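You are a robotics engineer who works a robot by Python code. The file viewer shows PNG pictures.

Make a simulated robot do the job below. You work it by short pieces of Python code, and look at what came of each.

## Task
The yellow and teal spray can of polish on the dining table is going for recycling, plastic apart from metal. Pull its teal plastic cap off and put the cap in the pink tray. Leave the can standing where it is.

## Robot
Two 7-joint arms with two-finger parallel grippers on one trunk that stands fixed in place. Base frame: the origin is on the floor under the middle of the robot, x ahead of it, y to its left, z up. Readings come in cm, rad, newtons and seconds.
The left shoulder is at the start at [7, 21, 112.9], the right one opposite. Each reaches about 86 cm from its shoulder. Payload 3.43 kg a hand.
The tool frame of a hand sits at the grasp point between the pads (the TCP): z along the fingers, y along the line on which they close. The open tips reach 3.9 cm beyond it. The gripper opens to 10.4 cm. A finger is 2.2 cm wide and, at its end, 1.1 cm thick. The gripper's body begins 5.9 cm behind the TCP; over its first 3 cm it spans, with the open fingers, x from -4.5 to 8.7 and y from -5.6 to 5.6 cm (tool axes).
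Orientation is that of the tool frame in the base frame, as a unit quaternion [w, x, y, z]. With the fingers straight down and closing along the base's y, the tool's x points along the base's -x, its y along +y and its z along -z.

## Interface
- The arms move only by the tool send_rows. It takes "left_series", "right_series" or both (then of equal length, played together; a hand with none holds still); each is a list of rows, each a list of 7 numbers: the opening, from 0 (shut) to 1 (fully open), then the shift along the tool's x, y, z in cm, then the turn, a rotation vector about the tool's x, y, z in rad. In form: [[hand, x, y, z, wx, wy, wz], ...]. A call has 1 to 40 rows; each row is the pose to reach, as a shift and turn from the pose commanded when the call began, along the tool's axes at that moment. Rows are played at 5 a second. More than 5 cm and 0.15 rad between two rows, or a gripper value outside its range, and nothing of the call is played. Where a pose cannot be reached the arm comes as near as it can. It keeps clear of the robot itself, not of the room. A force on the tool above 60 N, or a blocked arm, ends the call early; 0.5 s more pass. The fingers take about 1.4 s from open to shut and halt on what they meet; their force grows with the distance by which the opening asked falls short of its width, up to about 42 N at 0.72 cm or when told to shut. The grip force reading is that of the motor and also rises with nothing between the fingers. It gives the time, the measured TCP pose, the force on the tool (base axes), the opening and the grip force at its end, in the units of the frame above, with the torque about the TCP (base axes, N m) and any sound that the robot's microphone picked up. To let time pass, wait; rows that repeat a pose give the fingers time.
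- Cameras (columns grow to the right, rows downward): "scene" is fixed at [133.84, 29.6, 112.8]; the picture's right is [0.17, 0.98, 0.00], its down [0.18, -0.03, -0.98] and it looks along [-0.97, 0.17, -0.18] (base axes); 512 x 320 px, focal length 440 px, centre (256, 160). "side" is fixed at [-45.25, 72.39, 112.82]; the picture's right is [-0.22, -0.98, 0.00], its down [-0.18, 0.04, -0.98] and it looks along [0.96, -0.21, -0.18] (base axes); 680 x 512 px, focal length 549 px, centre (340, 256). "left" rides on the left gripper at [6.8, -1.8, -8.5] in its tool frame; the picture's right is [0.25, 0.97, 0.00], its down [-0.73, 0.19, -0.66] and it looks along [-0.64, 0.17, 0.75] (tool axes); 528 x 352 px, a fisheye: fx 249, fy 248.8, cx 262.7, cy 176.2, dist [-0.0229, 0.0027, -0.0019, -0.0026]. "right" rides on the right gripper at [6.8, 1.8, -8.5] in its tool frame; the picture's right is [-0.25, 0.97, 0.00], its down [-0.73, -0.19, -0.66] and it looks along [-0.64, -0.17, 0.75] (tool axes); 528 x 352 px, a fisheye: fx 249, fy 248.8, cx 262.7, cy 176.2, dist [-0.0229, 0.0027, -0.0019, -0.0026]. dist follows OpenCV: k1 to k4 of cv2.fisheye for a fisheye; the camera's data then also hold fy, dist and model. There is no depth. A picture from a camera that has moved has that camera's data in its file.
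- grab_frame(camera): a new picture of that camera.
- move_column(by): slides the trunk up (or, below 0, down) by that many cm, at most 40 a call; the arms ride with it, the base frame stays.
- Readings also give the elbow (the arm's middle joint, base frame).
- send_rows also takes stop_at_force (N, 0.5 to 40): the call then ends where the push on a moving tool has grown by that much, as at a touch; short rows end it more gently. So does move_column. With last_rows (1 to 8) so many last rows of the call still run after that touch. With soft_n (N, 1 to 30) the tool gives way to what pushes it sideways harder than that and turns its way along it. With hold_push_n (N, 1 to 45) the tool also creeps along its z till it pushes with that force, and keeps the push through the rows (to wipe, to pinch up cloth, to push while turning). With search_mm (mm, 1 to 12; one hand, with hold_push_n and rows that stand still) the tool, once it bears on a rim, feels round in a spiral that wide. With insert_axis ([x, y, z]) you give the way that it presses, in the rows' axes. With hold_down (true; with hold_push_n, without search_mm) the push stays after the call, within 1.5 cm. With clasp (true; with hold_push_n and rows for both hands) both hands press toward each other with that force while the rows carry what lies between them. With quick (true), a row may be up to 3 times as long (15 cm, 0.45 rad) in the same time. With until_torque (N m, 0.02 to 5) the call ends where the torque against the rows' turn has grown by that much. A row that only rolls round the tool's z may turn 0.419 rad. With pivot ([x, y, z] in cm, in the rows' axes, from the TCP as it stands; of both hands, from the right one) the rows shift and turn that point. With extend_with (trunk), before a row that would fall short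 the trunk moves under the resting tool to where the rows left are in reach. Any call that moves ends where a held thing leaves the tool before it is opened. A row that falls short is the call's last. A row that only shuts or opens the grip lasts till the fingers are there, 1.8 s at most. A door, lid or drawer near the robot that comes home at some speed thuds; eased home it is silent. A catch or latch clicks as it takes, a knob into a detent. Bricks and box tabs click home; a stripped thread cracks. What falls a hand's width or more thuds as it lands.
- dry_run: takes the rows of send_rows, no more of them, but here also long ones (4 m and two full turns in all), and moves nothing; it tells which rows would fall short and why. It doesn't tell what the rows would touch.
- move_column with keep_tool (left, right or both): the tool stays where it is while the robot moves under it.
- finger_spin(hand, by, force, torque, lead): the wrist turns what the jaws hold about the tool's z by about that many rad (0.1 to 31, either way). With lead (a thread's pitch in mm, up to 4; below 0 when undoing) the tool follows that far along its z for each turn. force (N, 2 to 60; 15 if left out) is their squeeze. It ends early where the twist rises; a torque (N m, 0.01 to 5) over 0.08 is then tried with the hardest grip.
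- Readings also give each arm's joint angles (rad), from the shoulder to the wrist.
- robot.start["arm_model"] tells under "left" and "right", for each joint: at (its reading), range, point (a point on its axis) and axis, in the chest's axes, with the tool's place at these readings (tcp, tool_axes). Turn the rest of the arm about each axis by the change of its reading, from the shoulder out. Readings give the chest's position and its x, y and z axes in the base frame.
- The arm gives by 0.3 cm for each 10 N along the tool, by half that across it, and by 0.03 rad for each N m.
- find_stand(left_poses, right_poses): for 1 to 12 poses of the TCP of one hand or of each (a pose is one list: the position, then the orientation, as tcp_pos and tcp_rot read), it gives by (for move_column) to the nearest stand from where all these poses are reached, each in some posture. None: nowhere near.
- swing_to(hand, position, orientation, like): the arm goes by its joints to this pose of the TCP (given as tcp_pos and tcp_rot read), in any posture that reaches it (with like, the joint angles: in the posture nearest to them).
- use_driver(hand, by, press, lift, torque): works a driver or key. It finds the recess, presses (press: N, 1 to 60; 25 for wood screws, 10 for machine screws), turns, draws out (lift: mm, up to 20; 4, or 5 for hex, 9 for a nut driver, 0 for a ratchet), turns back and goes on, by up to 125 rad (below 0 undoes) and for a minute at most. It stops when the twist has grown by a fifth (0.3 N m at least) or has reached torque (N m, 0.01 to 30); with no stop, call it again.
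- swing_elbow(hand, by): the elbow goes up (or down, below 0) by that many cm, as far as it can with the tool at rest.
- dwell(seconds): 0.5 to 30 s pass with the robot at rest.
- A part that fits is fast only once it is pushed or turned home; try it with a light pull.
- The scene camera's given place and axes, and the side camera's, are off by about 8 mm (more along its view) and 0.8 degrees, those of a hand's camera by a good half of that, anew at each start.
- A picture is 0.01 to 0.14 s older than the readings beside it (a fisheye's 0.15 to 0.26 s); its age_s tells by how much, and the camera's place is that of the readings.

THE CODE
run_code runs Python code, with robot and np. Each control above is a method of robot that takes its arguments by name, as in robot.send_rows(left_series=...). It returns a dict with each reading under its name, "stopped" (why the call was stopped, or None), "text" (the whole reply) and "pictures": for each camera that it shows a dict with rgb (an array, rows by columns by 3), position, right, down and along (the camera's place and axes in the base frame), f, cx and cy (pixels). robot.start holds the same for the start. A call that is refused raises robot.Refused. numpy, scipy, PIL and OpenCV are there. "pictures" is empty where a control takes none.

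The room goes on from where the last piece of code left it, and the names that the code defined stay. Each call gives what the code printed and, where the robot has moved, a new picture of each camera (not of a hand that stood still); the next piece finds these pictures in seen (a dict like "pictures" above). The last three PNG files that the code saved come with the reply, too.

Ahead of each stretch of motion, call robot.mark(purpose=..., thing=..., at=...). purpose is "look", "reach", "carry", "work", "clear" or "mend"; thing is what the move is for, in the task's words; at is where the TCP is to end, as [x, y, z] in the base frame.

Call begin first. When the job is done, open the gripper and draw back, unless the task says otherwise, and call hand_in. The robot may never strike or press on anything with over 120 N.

Request:
begin()

```text
The code runs in /workdir/runs/start0.
t: 0.0
left_tcp_pos: [33.87, 42.56, 116.16]
left_tcp_rot: [0.0, -0.001, 1.0, -0.001]
left_ft_force: [0.4, 0.2, 0.5]
left_moment: [0.02, 0.0, -0.01]
left_grip_width: 10.4
left_grasp_force: 0.0
left_joint angles: [0.056, 2.531, 0.066, 1.922, -1.241, 0.925, 2.094]
left_elbow: [8.25, 40.75, 142.31]
right_tcp_pos: [37.31, 5.98, 111.8]
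right_tcp_rot: [0.0, 0.001, 1.0, 0.0]
right_ft_force: [0.3, -0.9, -0.3]
right_moment: [0.02, 0.0, 0.0]
right_grip_width: 10.39
right_grasp_force: 0.1
right_joint angles: [2.482, 0.002, -1.768, 1.791, -1.122, 0.838, -2.819]
right_elbow: [28.99, -18.06, 140.65]
trunk travel left (down, up): [-62.3, 31.7]
chest position: [0.31, 0.19, 113.42]
chest axes: [[1.0, 0.0, -0.0026], [0.0, 1.0, -0.0019], [0.0026, 0.0019, 1.0]]
at 0 s; pictures: scene, right, left, side
```

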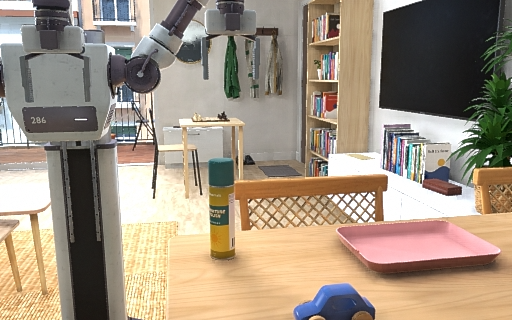

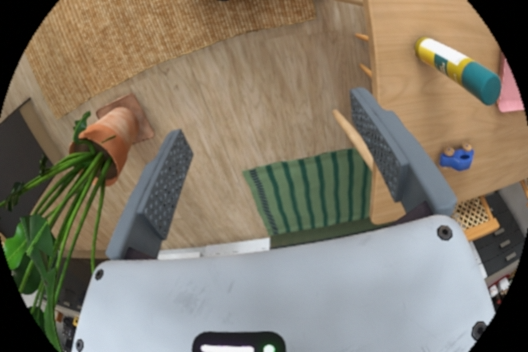

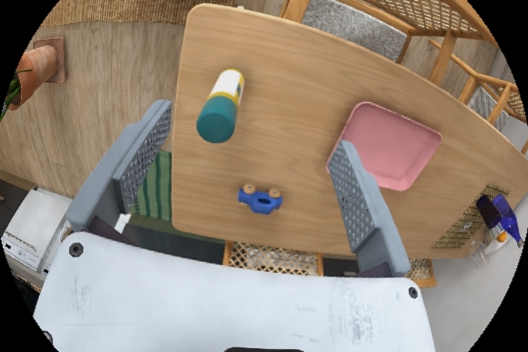

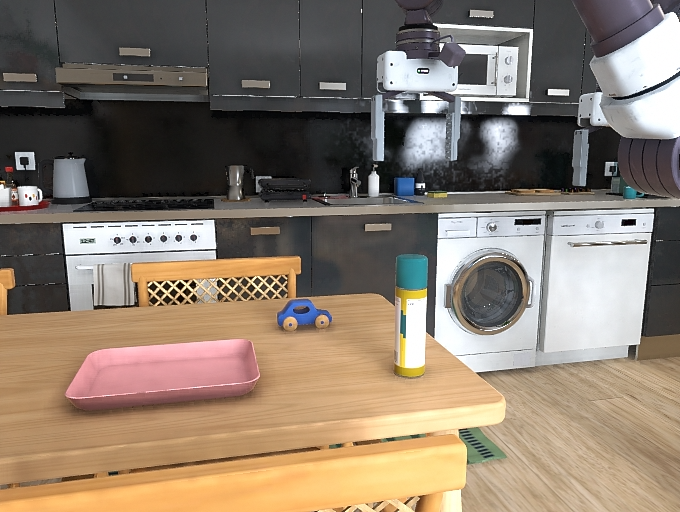

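```python
from PIL import Image
import cv2, json
S=robot.start
print(S.keys())
for k,p in S['pictures'].items():
    print(k,{a:b for a,b in p.items() if a!='rgb'})
print(S['arm_model'])
P=S['pictures']
def crop(p,box,s,name):
    im=Image.fromarray(p['rgb']).crop(box); im=im.resize((im.width*s,im.height*s),Image.BICUBIC); im.save(name)
crop(P['scene'],(180,145,270,275),7,'a.png')
crop(P['side'],(370,245,460,390),7,'b.png')
crop(P['left'],(170,50,290,170),7,'c.png')
```

```text
dict_keys(['stopped', 'text', 't', 'left_tcp_pos', 'left_tcp_rot', 'left_ft_force', 'left_moment', 'left_grip_width', 'left_grasp_force', 'left_joint angles', 'left_elbow', 'right_tcp_pos', 'right_tcp_rot', 'right_ft_force', 'right_moment', 'right_grip_width', 'right_grasp_force', 'right_joint angles', 'right_elbow', 'trunk travel left (down, up)', 'chest position', 'chest axes', 'pictures', 'arm_model'])
scene {'position': array([133.84,  29.6 , 112.8 ]), 'right': array([0.1746, 0.9846, 0.    ]), 'down': array([ 0.1798, -0.0319, -0.9832]), 'along': array([-0.9681,  0.1717, -0.1826]), 'f': 439.6, 'cx': 256.0, 'cy': 160.0, 'age_s': 0.104}
right {'position': array([ 30.65,   7.75, 120.32]), 'right': array([ 0.2526,  0.9676, -0.0033]), 'down': array([ 0.7306, -0.1884,  0.6563]), 'along': array([ 0.6344, -0.1682, -0.7545]), 'f': 249.0, 'cx': 262.7, 'cy': 176.2, 'fy': 248.8, 'dist': array([-0.0229,  0.0027, -0.0019, -0.0026]), 'model': 'fisheye', 'age_s': 0.198}
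left {'position': array([ 27.09,  40.91, 124.67]), 'right': array([-0.2529,  0.9675, -0.0018]), 'down': array([0.7307, 0.1921, 0.6551]), 'along': array([ 0.6341,  0.1644, -0.7556]), 'f': 249.0, 'cx': 262.7, 'cy': 176.2, 'fy': 248.8, 'dist': array([-0.0229,  0.0027, -0.0019, -0.0026]), 'model': 'fisheye', 'age_s': 0.192}
side {'position': array([-45.25,  72.39, 112.82]), 'right': array([-0.2174, -0.9761,  0.    ]), 'down': array([-0.1803,  0.0402, -0.9828]), 'along': array([ 0.9593, -0.2137, -0.1848]), 'f': 549.1, 'cx': 340.0, 'cy': 256.0, 'age_s': 0.105}
{'left': {'at': [0.05568, 2.53038, 0.06632, 1.92196, -1.24023, 0.92572, 2.09405], 'range': [[-1.15192, 2.96706], [-0.40143, 2.56563], [-2.56563, 2.56563], [0.03491, 2.51327], [-1.46608, 1.46608], [-2.00713, 2.00713], [-3.00197, 3.00197]], 'point': [[6.71, 13.68, -0.48], [6.71, 20.74, -0.47], [6.2, 26.84, 8.25], [8.02, 40.9, 28.89], [30.12, 36.94, 27.05], [33.16, 42.2, 22.52], [33.19, 42.21, 17.02]], 'axis': [[0.0, -1.0, -0.0019], [0.9983, -0.0001, 0.0582], [0.0477, -0.5723, -0.8187], [0.0994, 0.8182, -0.5662], [-0.2971, -0.5187, -0.8017], [-0.866, 0.5, -0.0026], [-0.0044, -0.0025, 1.0]], 'slides': [False, False, False, False, False, False, False], 'tcp': [33.25, 42.25, 2.57], 'tool_axes': [[-1.0, 0.0004, -0.0044], [0.0003, 1.0, 0.0025], [0.0044, 0.0025, -1.0]]}, 'right': {'at': [2.48151, 0.00122, -1.76872, 1.79018, -1.12242, 0.83811, -2.81783], 'range': [[-1.15192, 2.96706], [-0.40143, 2.56563], [-2.56563, 2.56563], [0.03491, 2.51327], [-1.46608, 1.46608], [-2.00713, 2.00713], [-3.00197, 3.00197]], 'point': [[6.71, -14.09, -0.53], [6.71, -21.16, -0.55], [13.22, -21.19, 7.89], [28.88, -18.28, 27.21], [31.23, 3.73, 23.07], [36.59, 5.54, 18.03], [36.61, 5.56, 12.53]], 'axis': [[0.0, -1.0, -0.0019], [0.7916, 0.0011, -0.611],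 [0.611, -0.0026, 0.7916], [-0.776, 0.1955, 0.5997], [0.6304, 0.2109, 0.747], [-0.3188, 0.9478, 0.0014], [0.0047, 0.0031, -1.0]], 'slides': [False, False, False, False, False, False, False], 'tcp': [36.68, 5.6, -1.91], 'tool_axes': [[-1.0, -0.0007, -0.0047], [-0.0007, 1.0, 0.0031], [0.0047, 0.0031, -1.0]]}}
at 0 s; pictures: a.png, b.png, c.png
```

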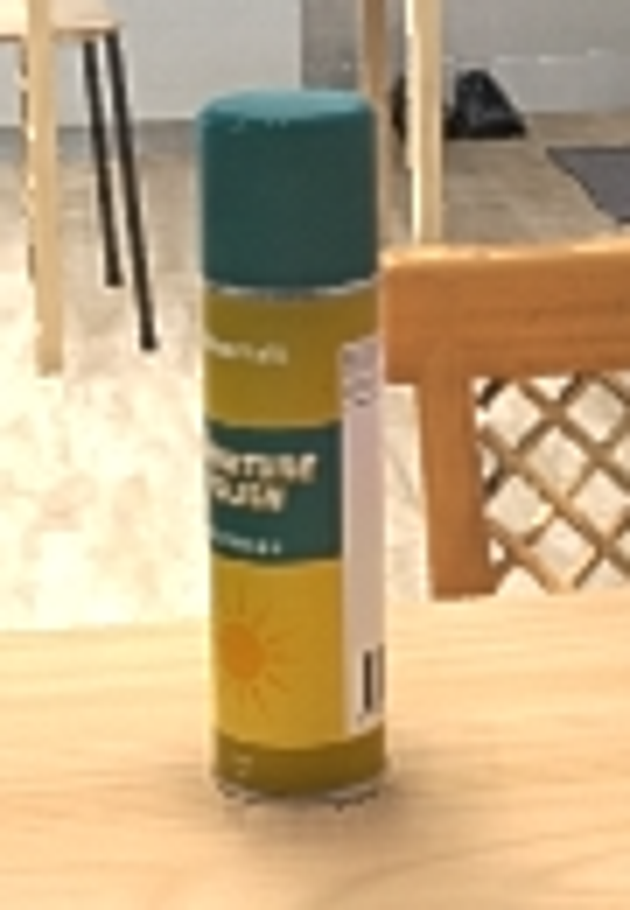

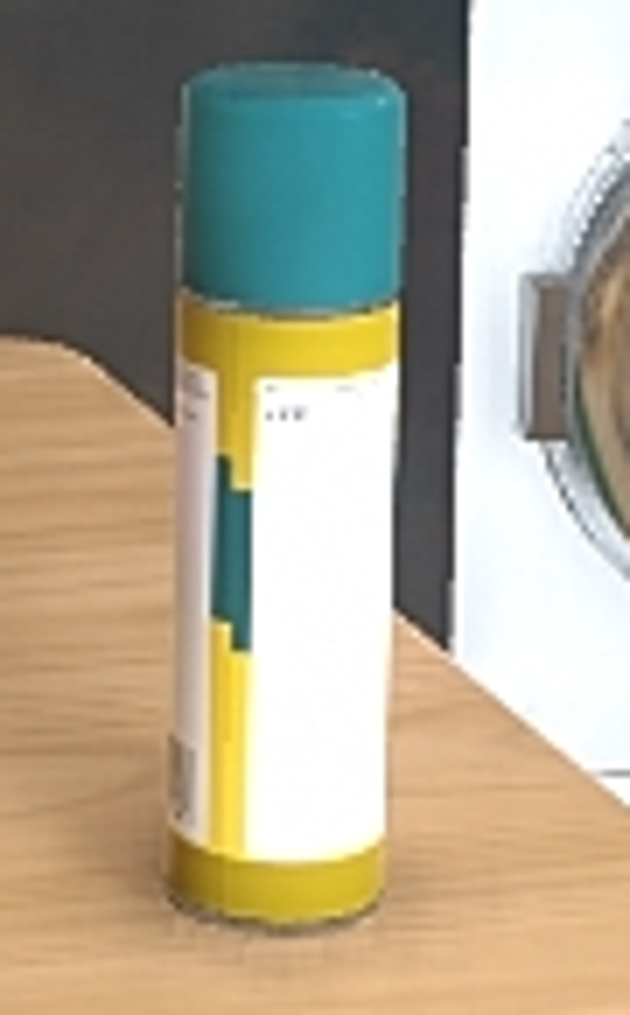

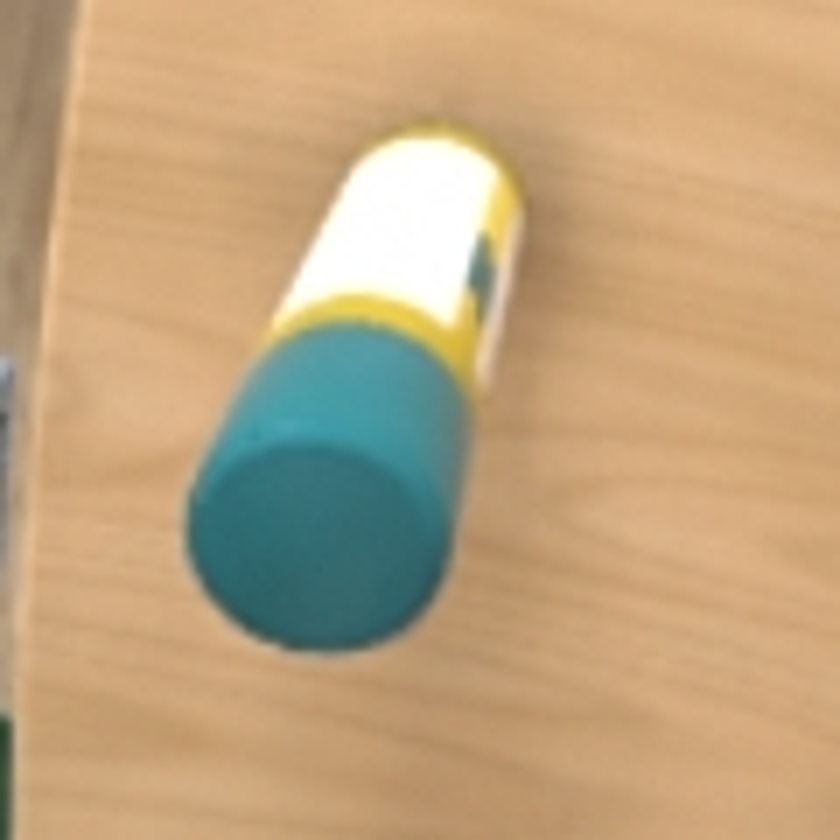

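```python
from scipy.spatial.transform import Rotation as Rot, Slerp
from scipy.optimize import least_squares
np.set_printoptions(precision=3,suppress=True,linewidth=150)
def ray(p,u,v):
    if p.get('model')=='fisheye':
        K=np.array([[p['f'],0,p['cx']],[0,p['fy'],p['cy']],[0,0,1]])
        x,y=cv2.fisheye.undistortPoints(np.array([[[u,v]]],float),K,np.array(p['dist'],float))[0,0]
    else: x,y=(u-p['cx'])/p['f'],(v-p['cy'])/p['f']
    d=x*p['right']+y*p['down']+p['along']
    return np.array(p['position'],float),d/np.linalg.norm(d)
def proj(p,X):
    X=np.atleast_2d(np.array(X,float))-p['position']
    c=np.stack([X@p['right'],X@p['down'],X@p['along']],1)
    if p.get('model')=='fisheye':
        r=np.hypot(c[:,0],c[:,1]); th=np.arctan2(r,c[:,2]); k=p['dist']
        td=th*(1+k[0]*th**2+k[1]*th**4+k[2]*th**6+k[3]*th**8)
        return np.stack([p['f']*td*c[:,0]/r+p['cx'],p['fy']*td*c[:,1]/r+p['cy']],1)
    return np.stack([p['f']*c[:,0]/c[:,2]+p['cx'],p['f']*c[:,1]/c[:,2]+p['cy']],1)
def tri(rs):
    A=np.zeros((3,3));b=np.zeros(3)
    for o,d in rs:
        M=np.eye(3)-np.outer(d,d);A+=M;b+=M@o
    X=np.linalg.solve(A,b)
    return X,[round(float(np.linalg.norm(np.cross(X-o,d))),2) for o,d in rs]
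def onz(p,u,v,z):
    o,d=ray(p,u,v); return o+d*(z-o[2])/d[2]
top=[ray(P['scene'],180+287/7,145+106/7),ray(P['side'],370+294/7,245+84/7),ray(P['left'],170+320/7,50+545/7),ray(P['right'],492,90)]
print(tri(top),tri(top[:3]))
bot=[ray(P['scene'],180+299/7,145+783/7),ray(P['side'],370+276/7,245+897/7),ray(P['left'],170+436/7,50+203/7)]
print(tri(bot))
crop(P['right'],(400,20,528,190),6,'a.png')
crop(P['side'],(50,280,350,430),4,'b.png')
crop(P['scene'],(280,200,512,320),5,'c.png')
```

```text
(array([44.392, 38.765, 95.394]), [0.98, 0.89, 0.41, 0.45]) (array([44.628, 38.784, 95.496]), [0.97, 0.92, 0.17])
(array([44.426, 38.845, 74.099]), [0.98, 1.03, 0.5])
at 0 s; pictures: a.png, b.png, c.png
```

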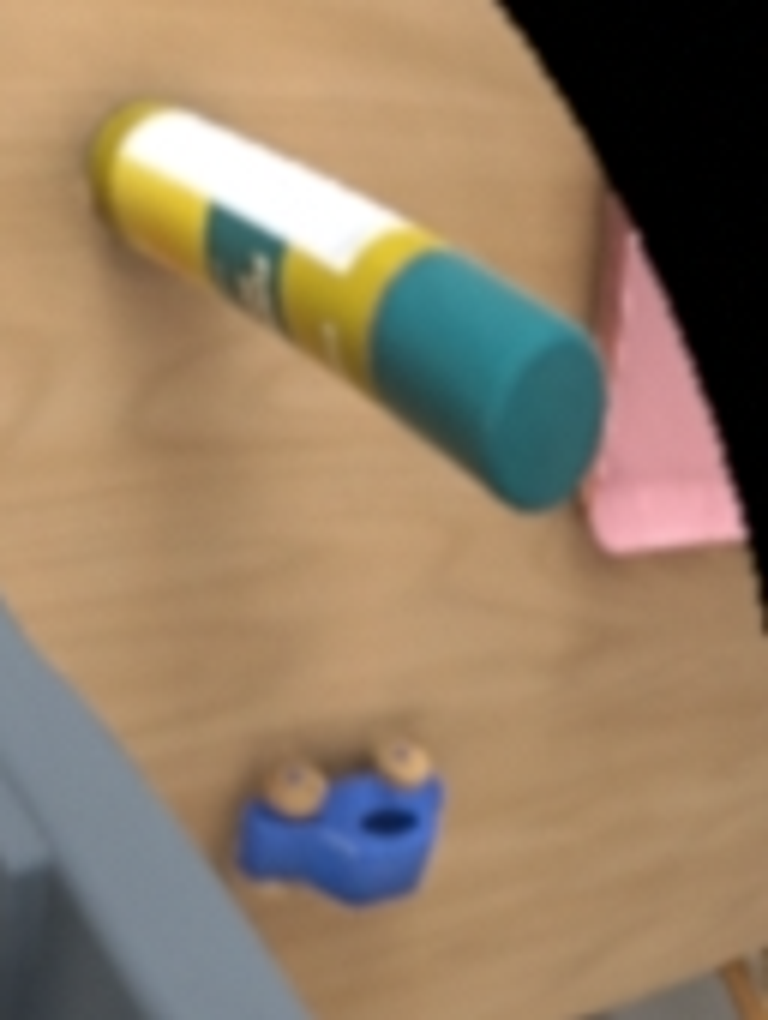

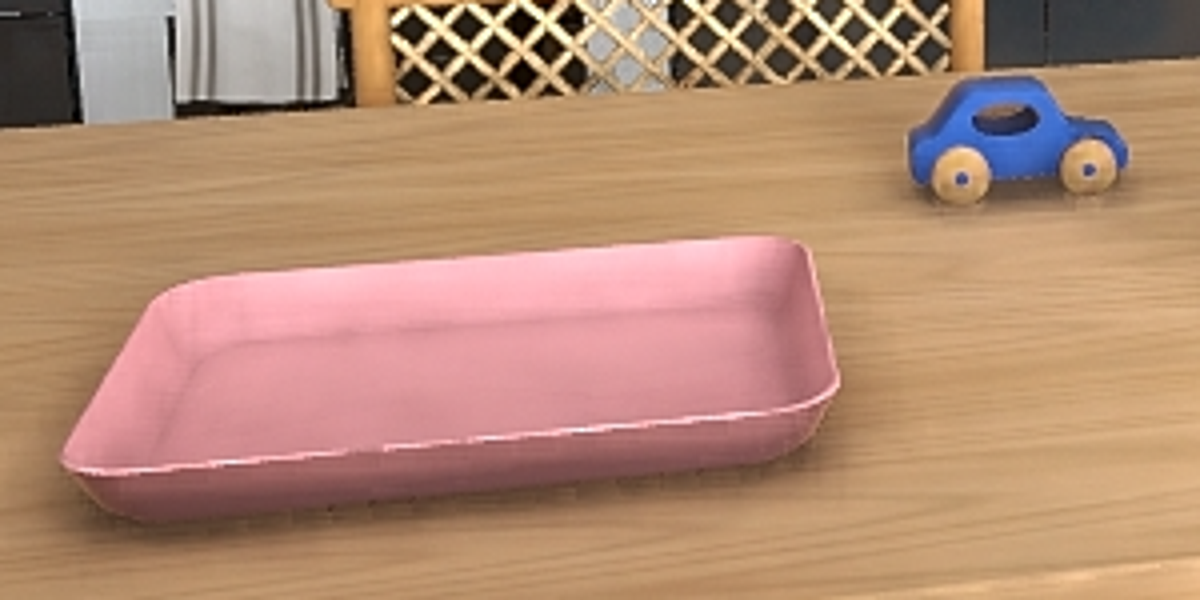

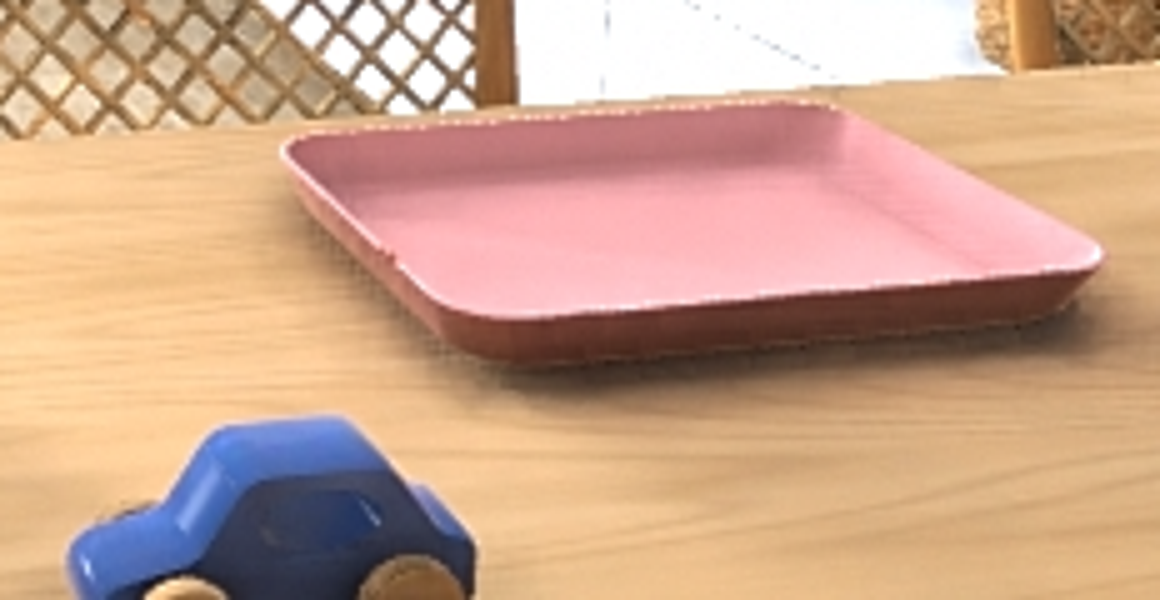

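```python
for z in (74,75):
    print('z',z)
    print('table', [onz(P['left'],*q,z)[:2] for q in [(192,5),(178,100),(173,228),(300,23),(300,250)]])
    print('table side',[onz(P['side'],*q,z)[:2] for q in [(505,397),(380,294),(0,457)]])
# tray corners: near-right, far-right, far-left, near-left
sd=[(50+835/4,280+402/4),(50+800/4,280+238/4),(50+175/4,280+285/4),(50+65/4,280+470/4)]
sc=[(280+285/5,200+142/5),(280+465/5,200+318/5),(280+1102/5,200+265/5),(280+825/5,200+102/5)]
lf=[(358,102),(327,170),(406,190),(442,135)]
for a,b,c in zip(sd,sc,lf):
    print(tri([ray(P['side'],*a),ray(P['scene'],*b),ray(P['left'],*c)]))
print('car',tri([ray(P['side'],50+962/4,280+179/4),ray(P['right'],400+400/6,20+755/6),ray(P['left'],275,191)]))
top=[ray(P['left'],170+320/7,50+545/7),ray(P['right'],400+551/6,20+420/6)]
print(tri(top))
# overlay of finger tips
for k in ('side','scene'):
    for h in ('left','right'):
        t=np.array(S[h+'_tcp_pos'])
        print(k,h,proj(P[k],[t+[0,5.75,-3.9],t+[0,-5.75,-3.9]]))
crop(P['side'],(360,0,480,175),6,'a.png')
crop(P['scene'],(185,0,285,95),8,'b.png')
crop(P['left'],(150,0,460,280),3,'c.png')
```

```text
z 74
table [array([30.549, 27.553]), array([52.372, 27.596]), array([101.385,  27.214]), array([29.625, 48.975]), array([102.184,  75.206])]
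table side [array([30.023, 28.285]), array([97.704, 29.085]), array([ 28.027, 101.291])]
z 75
table [array([30.481, 27.816]), array([51.873, 27.859]), array([99.919, 27.484]), array([29.575, 48.816]), array([100.702,  74.529])]
table side [array([28.084, 29.421]), array([94.022, 30.2  ]), array([ 26.14 , 100.546])]
(array([40.41 , 66.103, 77.179]), [1.34, 1.14, 0.96])
(array([59.758, 66.381, 77.324]), [1.13, 0.87, 0.8])
(array([59.541, 94.609, 77.337]), [1.51, 1.15, 1.44])
(array([39.453, 94.736, 77.252]), [1.26, 1.13, 1.27])
car (array([73.058, 57.05 , 74.652]), [0.41, 0.48, 0.67])
(array([44.577, 38.852, 95.062]), [0.4, 0.4])
side left [[382.655 156.647]
 [455.124 156.531]]
side right [[583.433 182.32 ]
 [641.692 181.558]]
scene left [[260.247  80.767]
 [209.602  80.816]]
scene right [[ 90.09  102.359]
 [ 30.684 102.891]]
at 0 s; pictures: a.png, b.png, c.png
```

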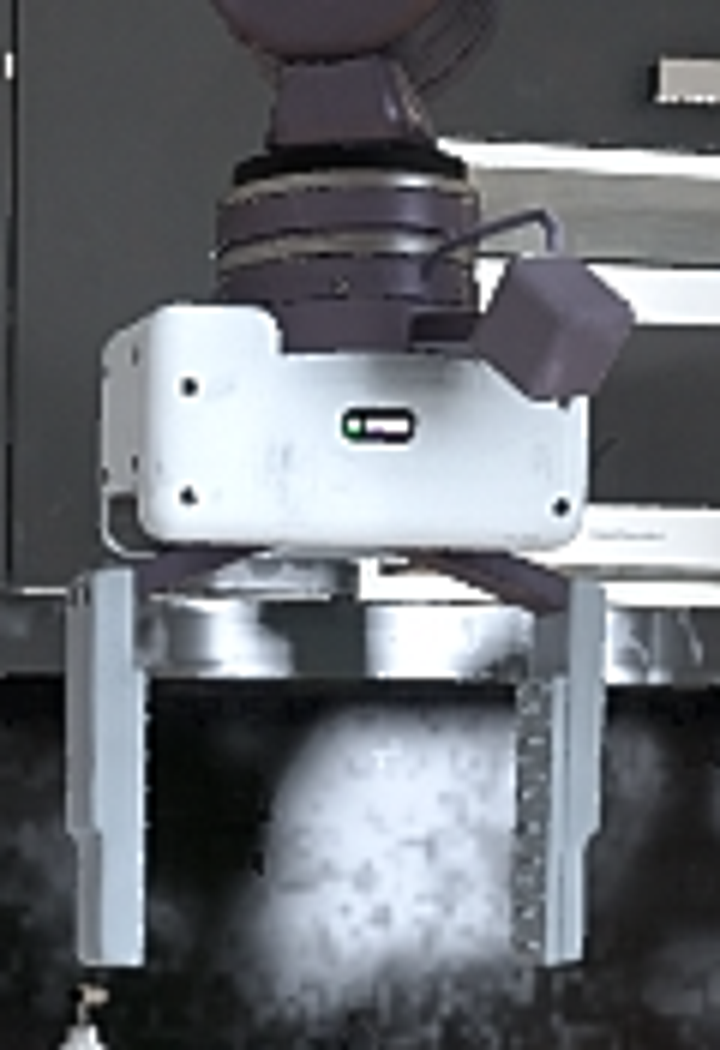

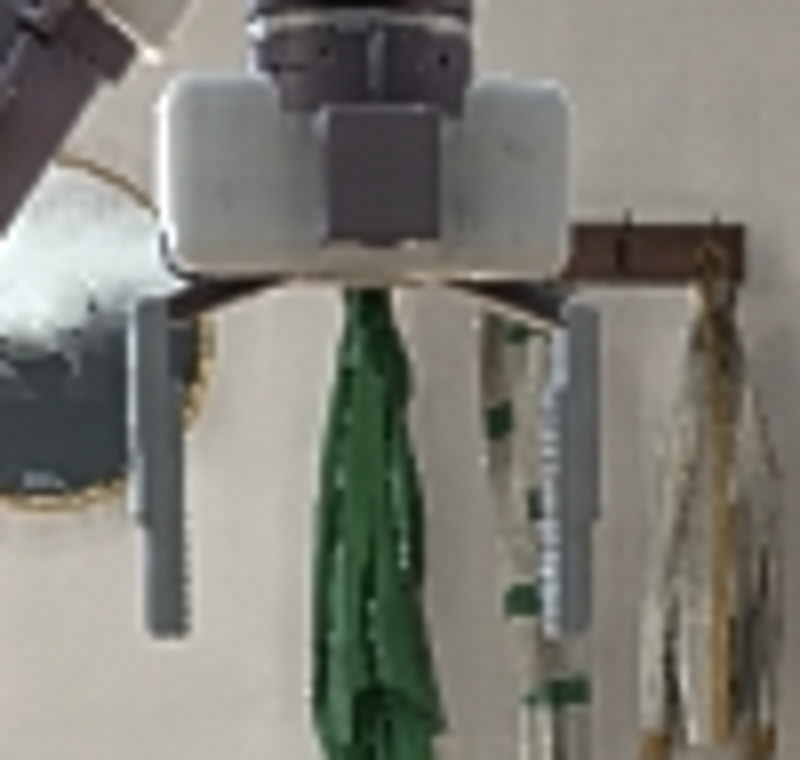

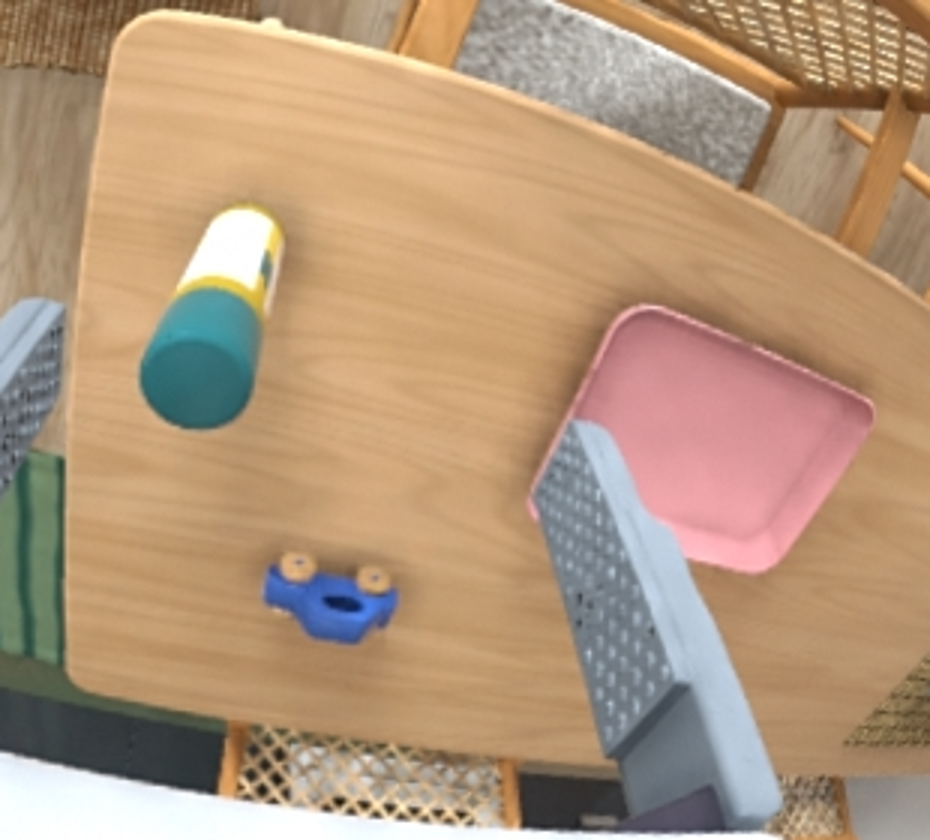

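```python
def fix(pics):
    out={}
    for k,p in pics.items():
        p=dict(p)
        if k=='side': p['cx']+=-3.9; p['cy']+=4.5
        if k=='scene': p['cx']+=-4.0; p['cy']+=-1.2
        out[k]=p
    return out
Q=fix(P)
top=[ray(Q['scene'],180+287/7,145+106/7),ray(Q['side'],370+294/7,245+84/7),ray(P['left'],170+320/7,50+545/7),ray(P['right'],400+551/6,20+420/6)]
print(tri(top),tri(top[:3]))
bot=[ray(Q['scene'],180+299/7,145+783/7),ray(Q['side'],370+276/7,245+897/7),ray(P['left'],170+436/7,50+203/7)]
print(tri(bot))
for a,b,c in zip(sd,sc,lf):
    print(tri([ray(Q['side'],*a),ray(Q['scene'],*b),ray(P['left'],*c)]))
AM=S['arm_model']
def fk(h,q,chest=None):
    m=AM[h]; R=np.eye(3); t=np.zeros(3); pts=[]
    for i in range(7):
        p=np.array(m['point'][i]); pts.append(R@p+t)
        Ri=Rot.from_rotvec(np.array(m['axis'][i])*(q[i]-m['at'][i])).as_matrix()
        t=t+R@(p-Ri@p); R=R@Ri
    c=np.array(S['chest position'] if chest is None else chest); C=np.array(S['chest axes']).T
    return c+C@(R@np.array(m['tcp'])+t), C@R@np.array(m['tool_axes']).T, np.array([c+C@p for p in pts])
print(fk('right',S['right_joint angles']))
def ik(h,pos,R,q0,chest=None,w=0.3):
    lo,hi=np.array(AM[h]['range']).T
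    q0=np.clip(q0,lo+1e-3,hi-1e-3)
    def f(q):
        p,Rq,_=fk(h,q,chest)
        return np.r_[p-pos,30*Rot.from_matrix(Rq@R.T).as_rotvec(),w*(q-q0)]
    r=least_squares(f,q0,bounds=(lo,hi))
    return r.x,np.linalg.norm(r.fun[:6])
def side_R(az,tilt,up):
    a,t=np.radians([az,tilt]); z=np.array([np.cos(a)*np.cos(t),np.sin(a)*np.cos(t),-np.sin(t)])
    y=np.array([-np.sin(a),np.cos(a),0])*(-1 if up else 1)
    return np.stack([np.cross(y,z),y,z],1)
def q2R(q): return Rot.from_quat([q[1],q[2],q[3],q[0]]).as_matrix()
def R2q(R):
    x,y,z,w=Rot.from_matrix(R).as_quat(); return [w,x,y,z]
def row(p0,R0,p,R,g): return [float(g)]+[float(v) for v in R0.T@(np.array(p)-p0)]+[float(v) for v in Rot.from_matrix(R0.T@R).as_rotvec()]
pR=np.array(S['right_tcp_pos']);RR=q2R(S['right_tcp_rot'])
pL=np.array(S['left_tcp_pos']);RL=q2R(S['left_tcp_rot'])
can=np.array([44.6,38.8])
for up in (0,1):
  for az in (45,60,75,90):
    for tilt in (0,20):
        R=side_R(az,tilt,up); g=np.r_[can,83]
        d=robot.dry_run(right_series=[row(pR,RR,g-12*R[:,2],R,1),row(pR,RR,g,R,1)])
        print(up,az,tilt,d['text'])
```

```text
(array([44.352, 38.786, 95.582]), [0.3, 0.04, 0.35, 0.6]) (array([44.506, 38.862, 95.766]), [0.12, 0.2, 0.11])
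(array([44.557, 38.87 , 74.365]), [0.27, 0.4, 0.29])
(array([40.859, 66.102, 77.322]), [0.68, 0.75, 0.59])
(array([60.231, 66.254, 77.57 ]), [0.34, 0.23, 0.25])
(array([60.105, 94.499, 77.538]), [0.91, 0.69, 0.85])
(array([40.037, 94.805, 77.319]), [0.69, 0.75, 0.85])
(array([ 36.966,   5.785, 111.431]), array([[-1.   , -0.003,  0.002],
       [-0.003,  1.   ,  0.002],
       [-0.002,  0.002, -1.   ]]), array([[  7.019, -13.901, 112.899],
       [  7.019, -20.971, 112.893],
       [ 13.546, -20.993, 121.319],
       [ 29.247, -18.066, 140.604],
       [ 31.575,   3.94 , 136.426],
       [ 36.921,   5.748, 131.371],
       [ 36.929,   5.762, 125.871]]))
0 45 0 right hand would fall short: row 1, 2 (row 1: the arm would meet the robot's body; short by 23.1 cm and 1.047 rad; the last pose is in reach with the trunk moved by -25.0 cm; with extend_with the robot looks for a place from which the rows are in reach)
0 45 20 right hand would fall short: row 1, 2 (row 1: the arm would meet the robot's body; short by 17.4 cm and 0.716 rad; no clear posture reaches the last pose from here; it does with the tool turned by [0.07, 0.07, 0.244] rad about the base axes; with extend_with the robot looks for a place from which the rows are in reach)
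0 60 0 right hand would fall short: row 1, 2 (row 1: joint 2, 7 at its end (1 is at the shoulder); short by 10.0 cm and 0.506 rad; the last pose is in reach with the trunk moved by -10.0 cm; with extend_with the robot looks for a place from which the rows are in reach)
0 60 20 right hand would fall short: row 1, 2 (row 1: the arm would meet the robot's body; short by 10.4 cm and 0.471 rad; the last pose is in reach with the trunk moved by -5.0 cm; with extend_with the robot looks for a place from which the rows are in reach)
0 75 0 right hand would fall short: row 1, 2 (row 1: the arm would meet the robot's body; short by 16.9 cm and 0.925 rad; another posture of the arm reaches the last pose; with extend_with the robot looks for a place from which the rows are in reach)
0 75 20 right hand would fall short: row 1, 2 (row 1: the arm would meet the robot's body; short by 15.8 cm and 0.82 rad; another posture of the arm reaches the last pose; with extend_with the robot looks for a place from which the rows are in reach)
0 90 0 right hand would fall short: row 1, 2 (row 1: the arm would meet the robot's body; short by 20.8 cm and 1.204 rad; another posture of the arm reaches the last pose; with extend_with the robot looks for a place from which the rows are in reach)
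0 90 20 right hand would fall short: row 1, 2 (row 1: the arm would meet the robot's body; short by 18.9 cm and 1.082 rad; another posture of the arm reaches the last pose; with extend_with the robot looks for a place from which the rows are in reach)
1 45 0 right hand would fall short: row 1, 2 (row 1: the arm would meet the robot's body; short by 0.8 cm and 0.052 rad; the last pose is in reach with the trunk moved by -25.0 cm; with extend_with the robot looks for a place from which the rows are in reach)
1 45 20 right hand would fall short: row 2 (row 2: the arm would meet the robot's body; short by 4.0 cm and 0.0 rad; no clear posture reaches the last pose from here; it does with the tool turned by [0.07, 0.07, 0.244] rad about the base axes; with extend_with the robot looks for a place from which the rows are in reach)
1 60 0 right hand would fall short: row 2 (row 2: the arm would meet the robot's body; short by 2.9 cm and 0.0 rad; the last pose is in reach with the trunk moved by -5.0 cm; with extend_with the robot looks for a place from which the rows are in reach)
1 60 20 every row is in reach
1 75 0 every row is in reach
1 75 20 every row is in reach
1 90 0 every row is in reach
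1 90 20 every row is in reach
at 0 s; pictures: scene, side
```

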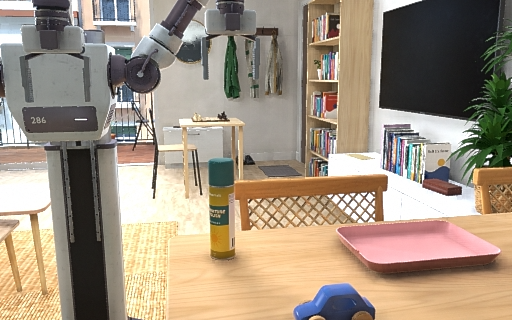

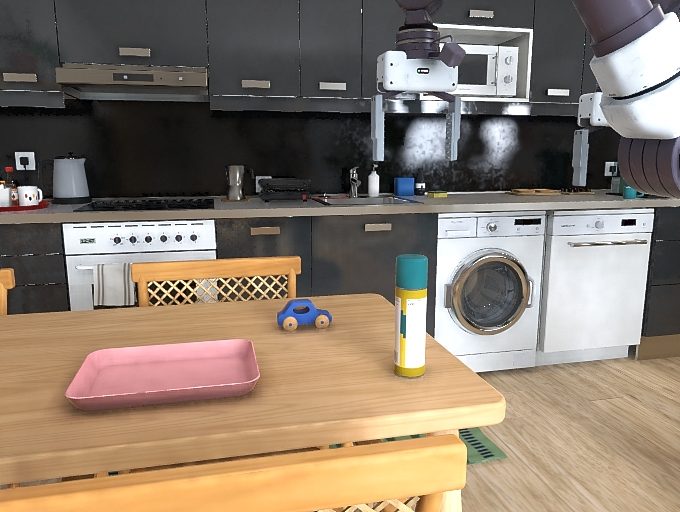

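```python
can=np.array([44.5,38.85])
for az in (0,15,30):
  for t in (60,65):
    R=side_R(az,t,0); c=np.r_[can,93.6]; g=c-2*R[:,2]
    for az2,tp in ((45,(49,77)),(53,(50,79))):
        R2=side_R(az2,t,0); g2=np.r_[tp,77.7]-2*R2[:,2]
        rows=[row(pL,RL,g-10*R[:,2],R,1),row(pL,RL,g,R,1),row(pL,RL,g+[0,0,7],R,1),row(pL,RL,g2+[0,0,8],R2,1),row(pL,RL,g2,R2,1)]
        print(az,t,az2,tp,robot.dry_run(left_series=rows)['text'])
def ease(n):
    s=np.arange(1,n+1)/n; return s*s*(3-2*s)
def path(p0,R0,p1,R1,n):
    sl=Slerp([0,1],Rot.from_matrix([R0,R1]))
    return [(p0+(np.array(p1)-p0)*s,sl(s).as_matrix()) for s in ease(n)]
RRg=side_R(80,0,1); gR=np.r_[can,82]-1.0*RRg[:,2]
RLg=side_R(15,60,0); gL=np.r_[can,93.6]-2*RLg[:,2]
pr=path(pR,RR,gR-10*RRg[:,2],RRg,25); pl=path(pL,RL,gL-9*RLg[:,2],RLg,25)
rr=[row(pR,RR,p,R,1) for p,R in pr]; rl=[row(pL,RL,p,R,1-0.2*s) for (p,R),s in zip(pl,ease(25))]
print(robot.dry_run(left_series=rl,right_series=rr)['text'])
hp=np.array([[x,y,z] for x in(-1.1,1.1) for y in(-6.5,6.5) for z in(3.9,)]+[[x,y,z] for x in(-4.5,8.7) for y in(-5.6,5.6) for z in(-5.9,-13)])
for p,R in pr[::2]:
    W=p+hp@R.T; print(p, W[:,2].min().round(1), np.linalg.norm(W[:,:2]-can,axis=1).min().round(1))
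```

```text
0 60 45 (49, 77) left hand would fall short: row 5 (row 5: joint 1 at its end (1 is at the shoulder); short by 2.7 cm and 0.0 rad; another posture of the arm reaches the last pose; with extend_with the robot looks for a place from which the rows are in reach)
0 60 53 (50, 79) left hand would fall short: row 5 (row 5: joint 1, 7 at its end (1 is at the shoulder); short by 6.1 cm and 0.0 rad; another posture of the arm reaches the last pose; with extend_with the robot looks for a place from which the rows are in reach)
0 65 45 (49, 77) left hand would fall short: row 5 (row 5: joint 1 at its end (1 is at the shoulder); short by 4.3 cm and 0.0 rad; another posture of the arm reaches the last pose; with extend_with the robot looks for a place from which the rows are in reach)
0 65 53 (50, 79) left hand would fall short: row 4, 5 (row 4: joint 1 at its end (1 is at the shoulder); short by 0.6 cm and 0.017 rad; another posture of the arm reaches the last pose; with extend_with the robot looks for a place from which the rows are in reach)
15 60 45 (49, 77) left hand would fall short: row 5 (row 5: joint 1 at its end (1 is at the shoulder); short by 2.8 cm and 0.0 rad; another posture of the arm reaches the last pose; with extend_with the robot looks for a place from which the rows are in reach)
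15 60 53 (50, 79) left hand would fall short: row 5 (row 5: joint 1 at its end (1 is at the shoulder); short by 6.5 cm and 0.0 rad; another posture of the arm reaches the last pose; with extend_with the robot looks for a place from which the rows are in reach)
15 65 45 (49, 77) left hand would fall short: row 5 (row 5: joint 1 at its end (1 is at the shoulder); short by 4.6 cm and 0.0 rad; another posture of the arm reaches the last pose; with extend_with the robot looks for a place from which the rows are in reach)
15 65 53 (50, 79) left hand would fall short: row 4, 5 (row 4: joint 1 at its end (1 is at the shoulder); short by 0.8 cm and 0.017 rad; another posture of the arm reaches the last pose; with extend_with the robot looks for a place from which the rows are in reach)
30 60 45 (49, 77) left hand would fall short: row 1, 2, 3, 4, 5 (row 1: joint 7 at its end (1 is at the shoulder); short by 4.6 cm and 0.227 rad; another posture of the arm reaches the last pose; with extend_with the robot looks for a place from which the rows are in reach)
30 60 53 (50, 79) left hand would fall short: row 1, 2, 3, 4, 5 (row 1: joint 7 at its end (1 is at the shoulder); short by 4.6 cm and 0.227 rad; another posture of the arm reaches the last pose; with extend_with the robot looks for a place from which the rows are in reach)
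30 65 45 (49, 77) left hand would fall short: row 1, 2, 3, 4, 5 (row 1: joint 7 at its end (1 is at the shoulder); short by 3.8 cm and 0.175 rad; another posture of the arm reaches the last pose; with extend_with the robot looks for a place from which the rows are in reach)
30 65 53 (50, 79) left hand would fall short: row 1, 2, 3, 4, 5 (row 1: joint 7 at its end (1 is at the shoulder); short by 3.8 cm and 0.175 rad; another posture of the arm reaches the last pose; with extend_with the robot looks for a place from which the rows are in reach)
every row is in reach
[ 37.335   6.083 111.661] 107.7 26.9
[ 37.52    6.856 110.616] 106.3 26.0
[ 37.859   8.272 108.701] 103.9 24.3
[ 38.32   10.196 106.099] 100.7 22.1
[ 38.87   12.492 102.994] 97.2 19.4
[39.477 15.025 99.569] 93.7 16.7
[40.108 17.659 96.006] 90.4 14.3
[40.731 20.26  92.49 ] 87.6 12.5
[41.314 22.692 89.202] 85.3 11.2
[41.823 24.818 86.326] 82.0 10.4
[42.228 26.505 84.045] 79.6 9.9
[42.494 27.617 82.542] 78.0 9.7
[42.59  28.017 82.   ] 77.5 9.6
at 0 s; pictures: scene, side
```

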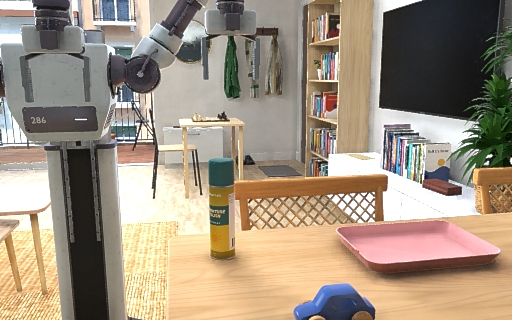

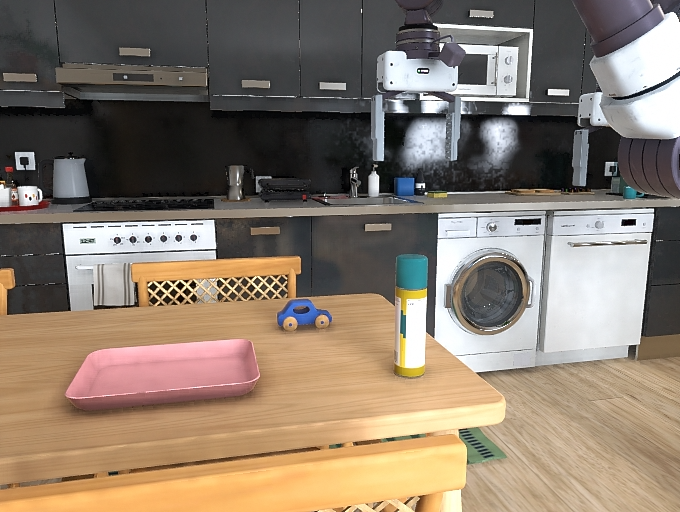

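```python
for dz in (8,12):
  D=np.array([0,0,dz])
  print('right',dz,robot.dry_run(right_series=[row(pR,RR,gR-10*RRg[:,2]+D,RRg,1),row(pR,RR,gR+D,RRg,1)])['text'])
  for az in (0,):
   for t in (60,65):
    R=side_R(az,t,0); c=np.r_[can,93.6]; g=c-2*R[:,2]+D
    for az2,tp in ((20,(49,77)),(35,(49,77)),(35,(50,79)),(45,(50,79))):
        R2=side_R(az2,t,0); g2=np.r_[tp,77.2]-2*R2[:,2]+D
        rows=[row(pL,RL,g-9*R[:,2],R,1),row(pL,RL,g,R,1),row(pL,RL,g+[0,0,7],R,1),row(pL,RL,g2+[0,0,8],R2,1),row(pL,RL,g2,R2,1)]
        print(dz,az,t,az2,tp,robot.dry_run(left_series=rows)['text'][:130])
```

```text
right 8 every row is in reach
8 0 60 20 (49, 77) every row is in reach
8 0 60 35 (49, 77) every row is in reach
8 0 60 35 (50, 79) every row is in reach
8 0 60 45 (50, 79) every row is in reach
8 0 65 20 (49, 77) every row is in reach
8 0 65 35 (49, 77) every row is in reach
8 0 65 35 (50, 79) left hand would fall short: row 5 (row 5: joint 1 at its end (1 is at the shoulder); short by 1.7 cm and 0.0 rad; another posture 
8 0 65 45 (50, 79) left hand would fall short: row 5 (row 5: joint 1 at its end (1 is at the shoulder); short by 1.3 cm and 0.0 rad; another posture 
right 12 every row is in reach
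12 0 60 20 (49, 77) every row is in reach
12 0 60 35 (49, 77) every row is in reach
12 0 60 35 (50, 79) every row is in reach
12 0 60 45 (50, 79) every row is in reach
12 0 65 20 (49, 77) every row is in reach
12 0 65 35 (49, 77) every row is in reach
12 0 65 35 (50, 79) every row is in reach
12 0 65 45 (50, 79) every row is in reach
at 0 s; pictures: scene, side
```

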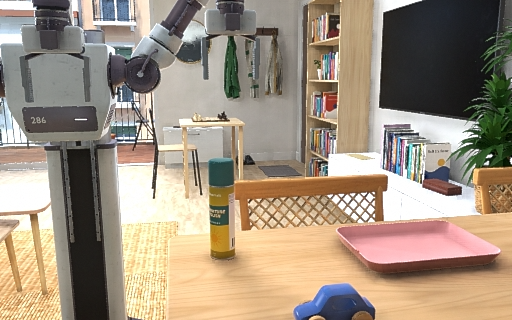

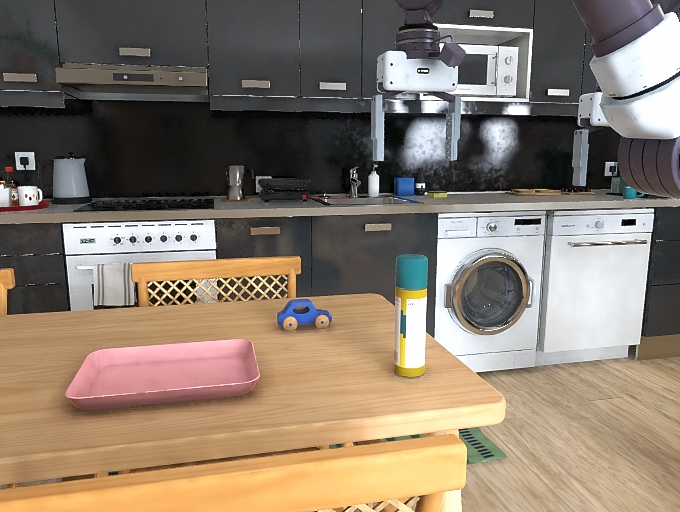

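```python
RLg=side_R(0,62,0); gL=np.r_[can,93.6]-2*RLg[:,2]
preR=gR-10*RRg[:,2]; preL=gL-9*RLg[:,2]
robot.mark(purpose="reach",thing="spray can of polish",at=[float(v) for v in preR])
r=robot.move_column(by=-10)
print(r['text'])
pR=np.array(r['right_tcp_pos']);RR=q2R(r['right_tcp_rot'])
pL=np.array(r['left_tcp_pos']);RL=q2R(r['left_tcp_rot'])
n=24
pr=path(pR,RR,preR,RRg,n); pl=path(pL,RL,preL,RLg,n)
rr=[row(pR,RR,p,R,1) for p,R in pr]; rl=[row(pL,RL,p,R,1-0.2*s) for (p,R),s in zip(pl,ease(n))]
d=robot.dry_run(left_series=rl,right_series=rr)['text'];print(d)
if d.startswith('every'):
    r=robot.send_rows(left_series=rl,right_series=rr); print(r['text'])
    pR,RR,pL,RL=preR,RRg,preL,RLg
print(preR,preL)
```

```text
t: 1.8
left_tcp_pos: [33.73, 42.58, 106.21]
left_tcp_rot: [-0.001, -0.001, 1.0, -0.001]
left_ft_force: [-1.0, 0.8, 0.3]
left_moment: [0.04, -0.01, 0.03]
left_grip_width: 10.4
left_grasp_force: 0.0
left_joint angles: [0.054, 2.531, 0.066, 1.918, -1.243, 0.929, 2.091]
left_elbow: [8.34, 40.95, 132.37]
right_tcp_pos: [37.2, 5.96, 101.86]
right_tcp_rot: [0.0, 0.001, 1.0, -0.001]
right_ft_force: [-0.5, 0.3, -1.3]
right_moment: [0.0, 0.0, 0.02]
right_grip_width: 10.39
right_grasp_force: 0.1
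right_joint angles: [2.482, 0.0, -1.768, 1.785, -1.127, 0.841, -2.822]
right_elbow: [29.03, -17.92, 130.45]
trunk travel left (down, up): [-52.3, 41.7]
chest position: [0.21, 0.23, 103.36]
chest axes: [[1.0, 0.0, -0.0023], [0.0, 1.0, -0.0016], [0.0023, 0.0016, 1.0]]
every row is in reach
t: 4.8
left_tcp_pos: [36.29, 40.95, 104.82]
left_tcp_rot: [0.115, -0.001, 0.993, 0.001]
left_ft_force: [-0.6, 0.2, -0.3]
left_moment: [0.0, 0.0, -0.01]
left_grip_width: 9.16
left_grasp_force: 0.0
left_joint angles: [0.152, 2.365, 0.18, 2.079, -1.162, 0.695, 2.339]
left_elbow: [6.08, 45.57, 128.8]
right_tcp_pos: [39.78, 16.43, 92.47]
right_tcp_rot: [-0.251, 0.299, 0.871, 0.297]
right_ft_force: [0.5, 0.0, 0.5]
right_moment: [-0.02, -0.03, 0.01]
right_grip_width: 10.39
right_grasp_force: 0.1
right_joint angles: [1.789, 0.204, -1.567, 1.808, -0.745, 0.391, -2.187]
right_elbow: [41.33, -25.24, 110.27]
left joints allow a turn about the tool's z of: [5.236, -0.698]
right joints allow a turn about the tool's z of: [5.411, -0.873]
the right forearm leant on something, up to 33 N
trunk travel left (down, up): [-52.3, 41.7]
chest position: [0.2, 0.34, 103.37]
chest axes: [[1.0, 0.0001, -0.002], [-0.0001, 1.0, -0.003], [0.002, 0.003, 1.0]]
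stops so far: 1
stopped in row 13 (right hand): the arm was blocked (forearm on something outside); the commanded pose is now the measured one
[42.59  28.017 82.   ] [ 39.336  38.85  103.312]
at 5 s; pictures: scene, right, left, side
```

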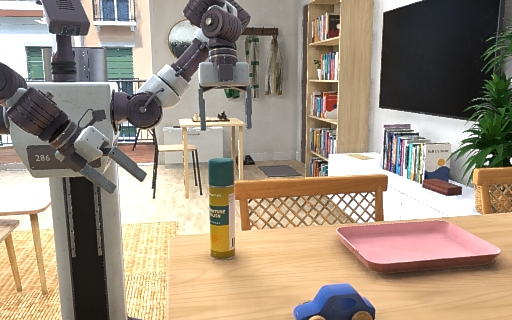

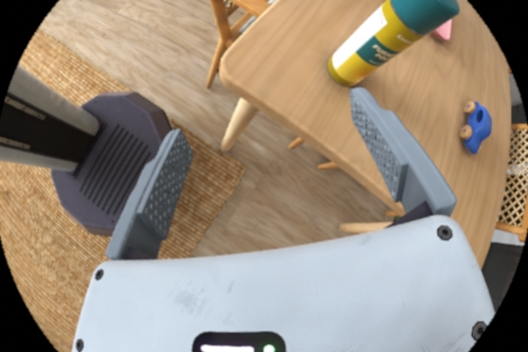

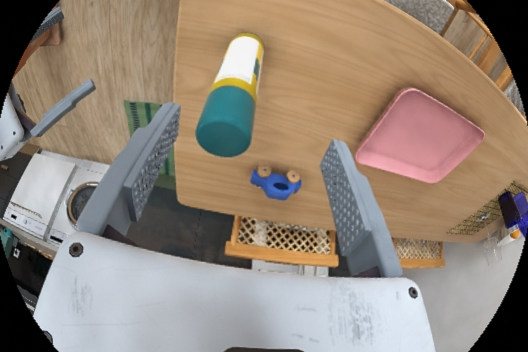

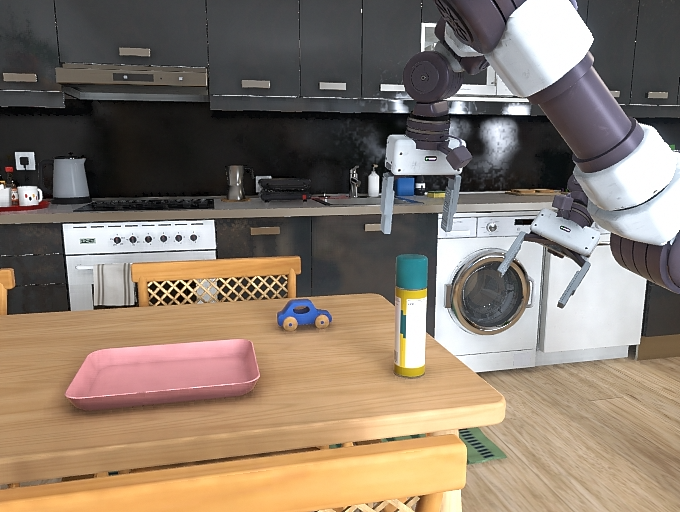

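```python
r1=r; P1=dict(seen)
pR=np.array(r['right_tcp_pos']);RR=q2R(r['right_tcp_rot'])
pL=np.array(r['left_tcp_pos']);RL=q2R(r['left_tcp_rot'])
_,_,pts=fk('right',r['right_joint angles'],r['chest position']); print(pts)
print('pot base',onz(P['right'],125,122,0),onz(P['left'],48,60,0))
print(proj(P['right'],pts))
from PIL import ImageDraw
def over(p,Xs,s,name,box=None,gam=1.0):
    a=(255*(p['rgb']/255.)**gam).astype(np.uint8)
    im=Image.fromarray(a); im=im.resize((im.width*s,im.height*s),Image.BICUBIC); d=ImageDraw.Draw(im)
    if len(Xs):
      o=0.5 if p.get('model')=='fisheye' and False else 0
      for u,v in (proj(p,Xs)+o)*s: d.ellipse([u-2,v-2,u+2,v+2],fill='red')
    if box: im=im.crop([b*s for b in box])
    im.save(name)
over(P['right'],pts[3:],3,'a.png',gam=0.7)
over(P['left'],pts[3:],4,'b.png',(0,0,200,300),gam=0.7)
over(P1['left'],pts[3:],4,'c.png',(0,0,200,300),gam=0.7)
```

```text
[[  6.909 -13.751 102.849]
 [  6.904 -20.821 102.844]
 [ 17.094 -22.981 105.109]
 [ 41.453 -25.043 110.527]
 [ 43.666  -2.641 111.101]
 [ 44.592   2.944 106.066]
 [ 43.166   6.625 102.236]]
pot base [ 68.85  -88.836   0.   ] [ 70.726 -91.442   0.   ]
[[ 22.705 -45.82 ]
 [ -4.95  -10.408]
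 [-24.13   54.17 ]
 [ 30.558 237.399]
 [171.696 249.322]
 [249.557 197.297]
 [286.892 147.723]]
at 5 s; pictures: a.png, b.png, c.png
```

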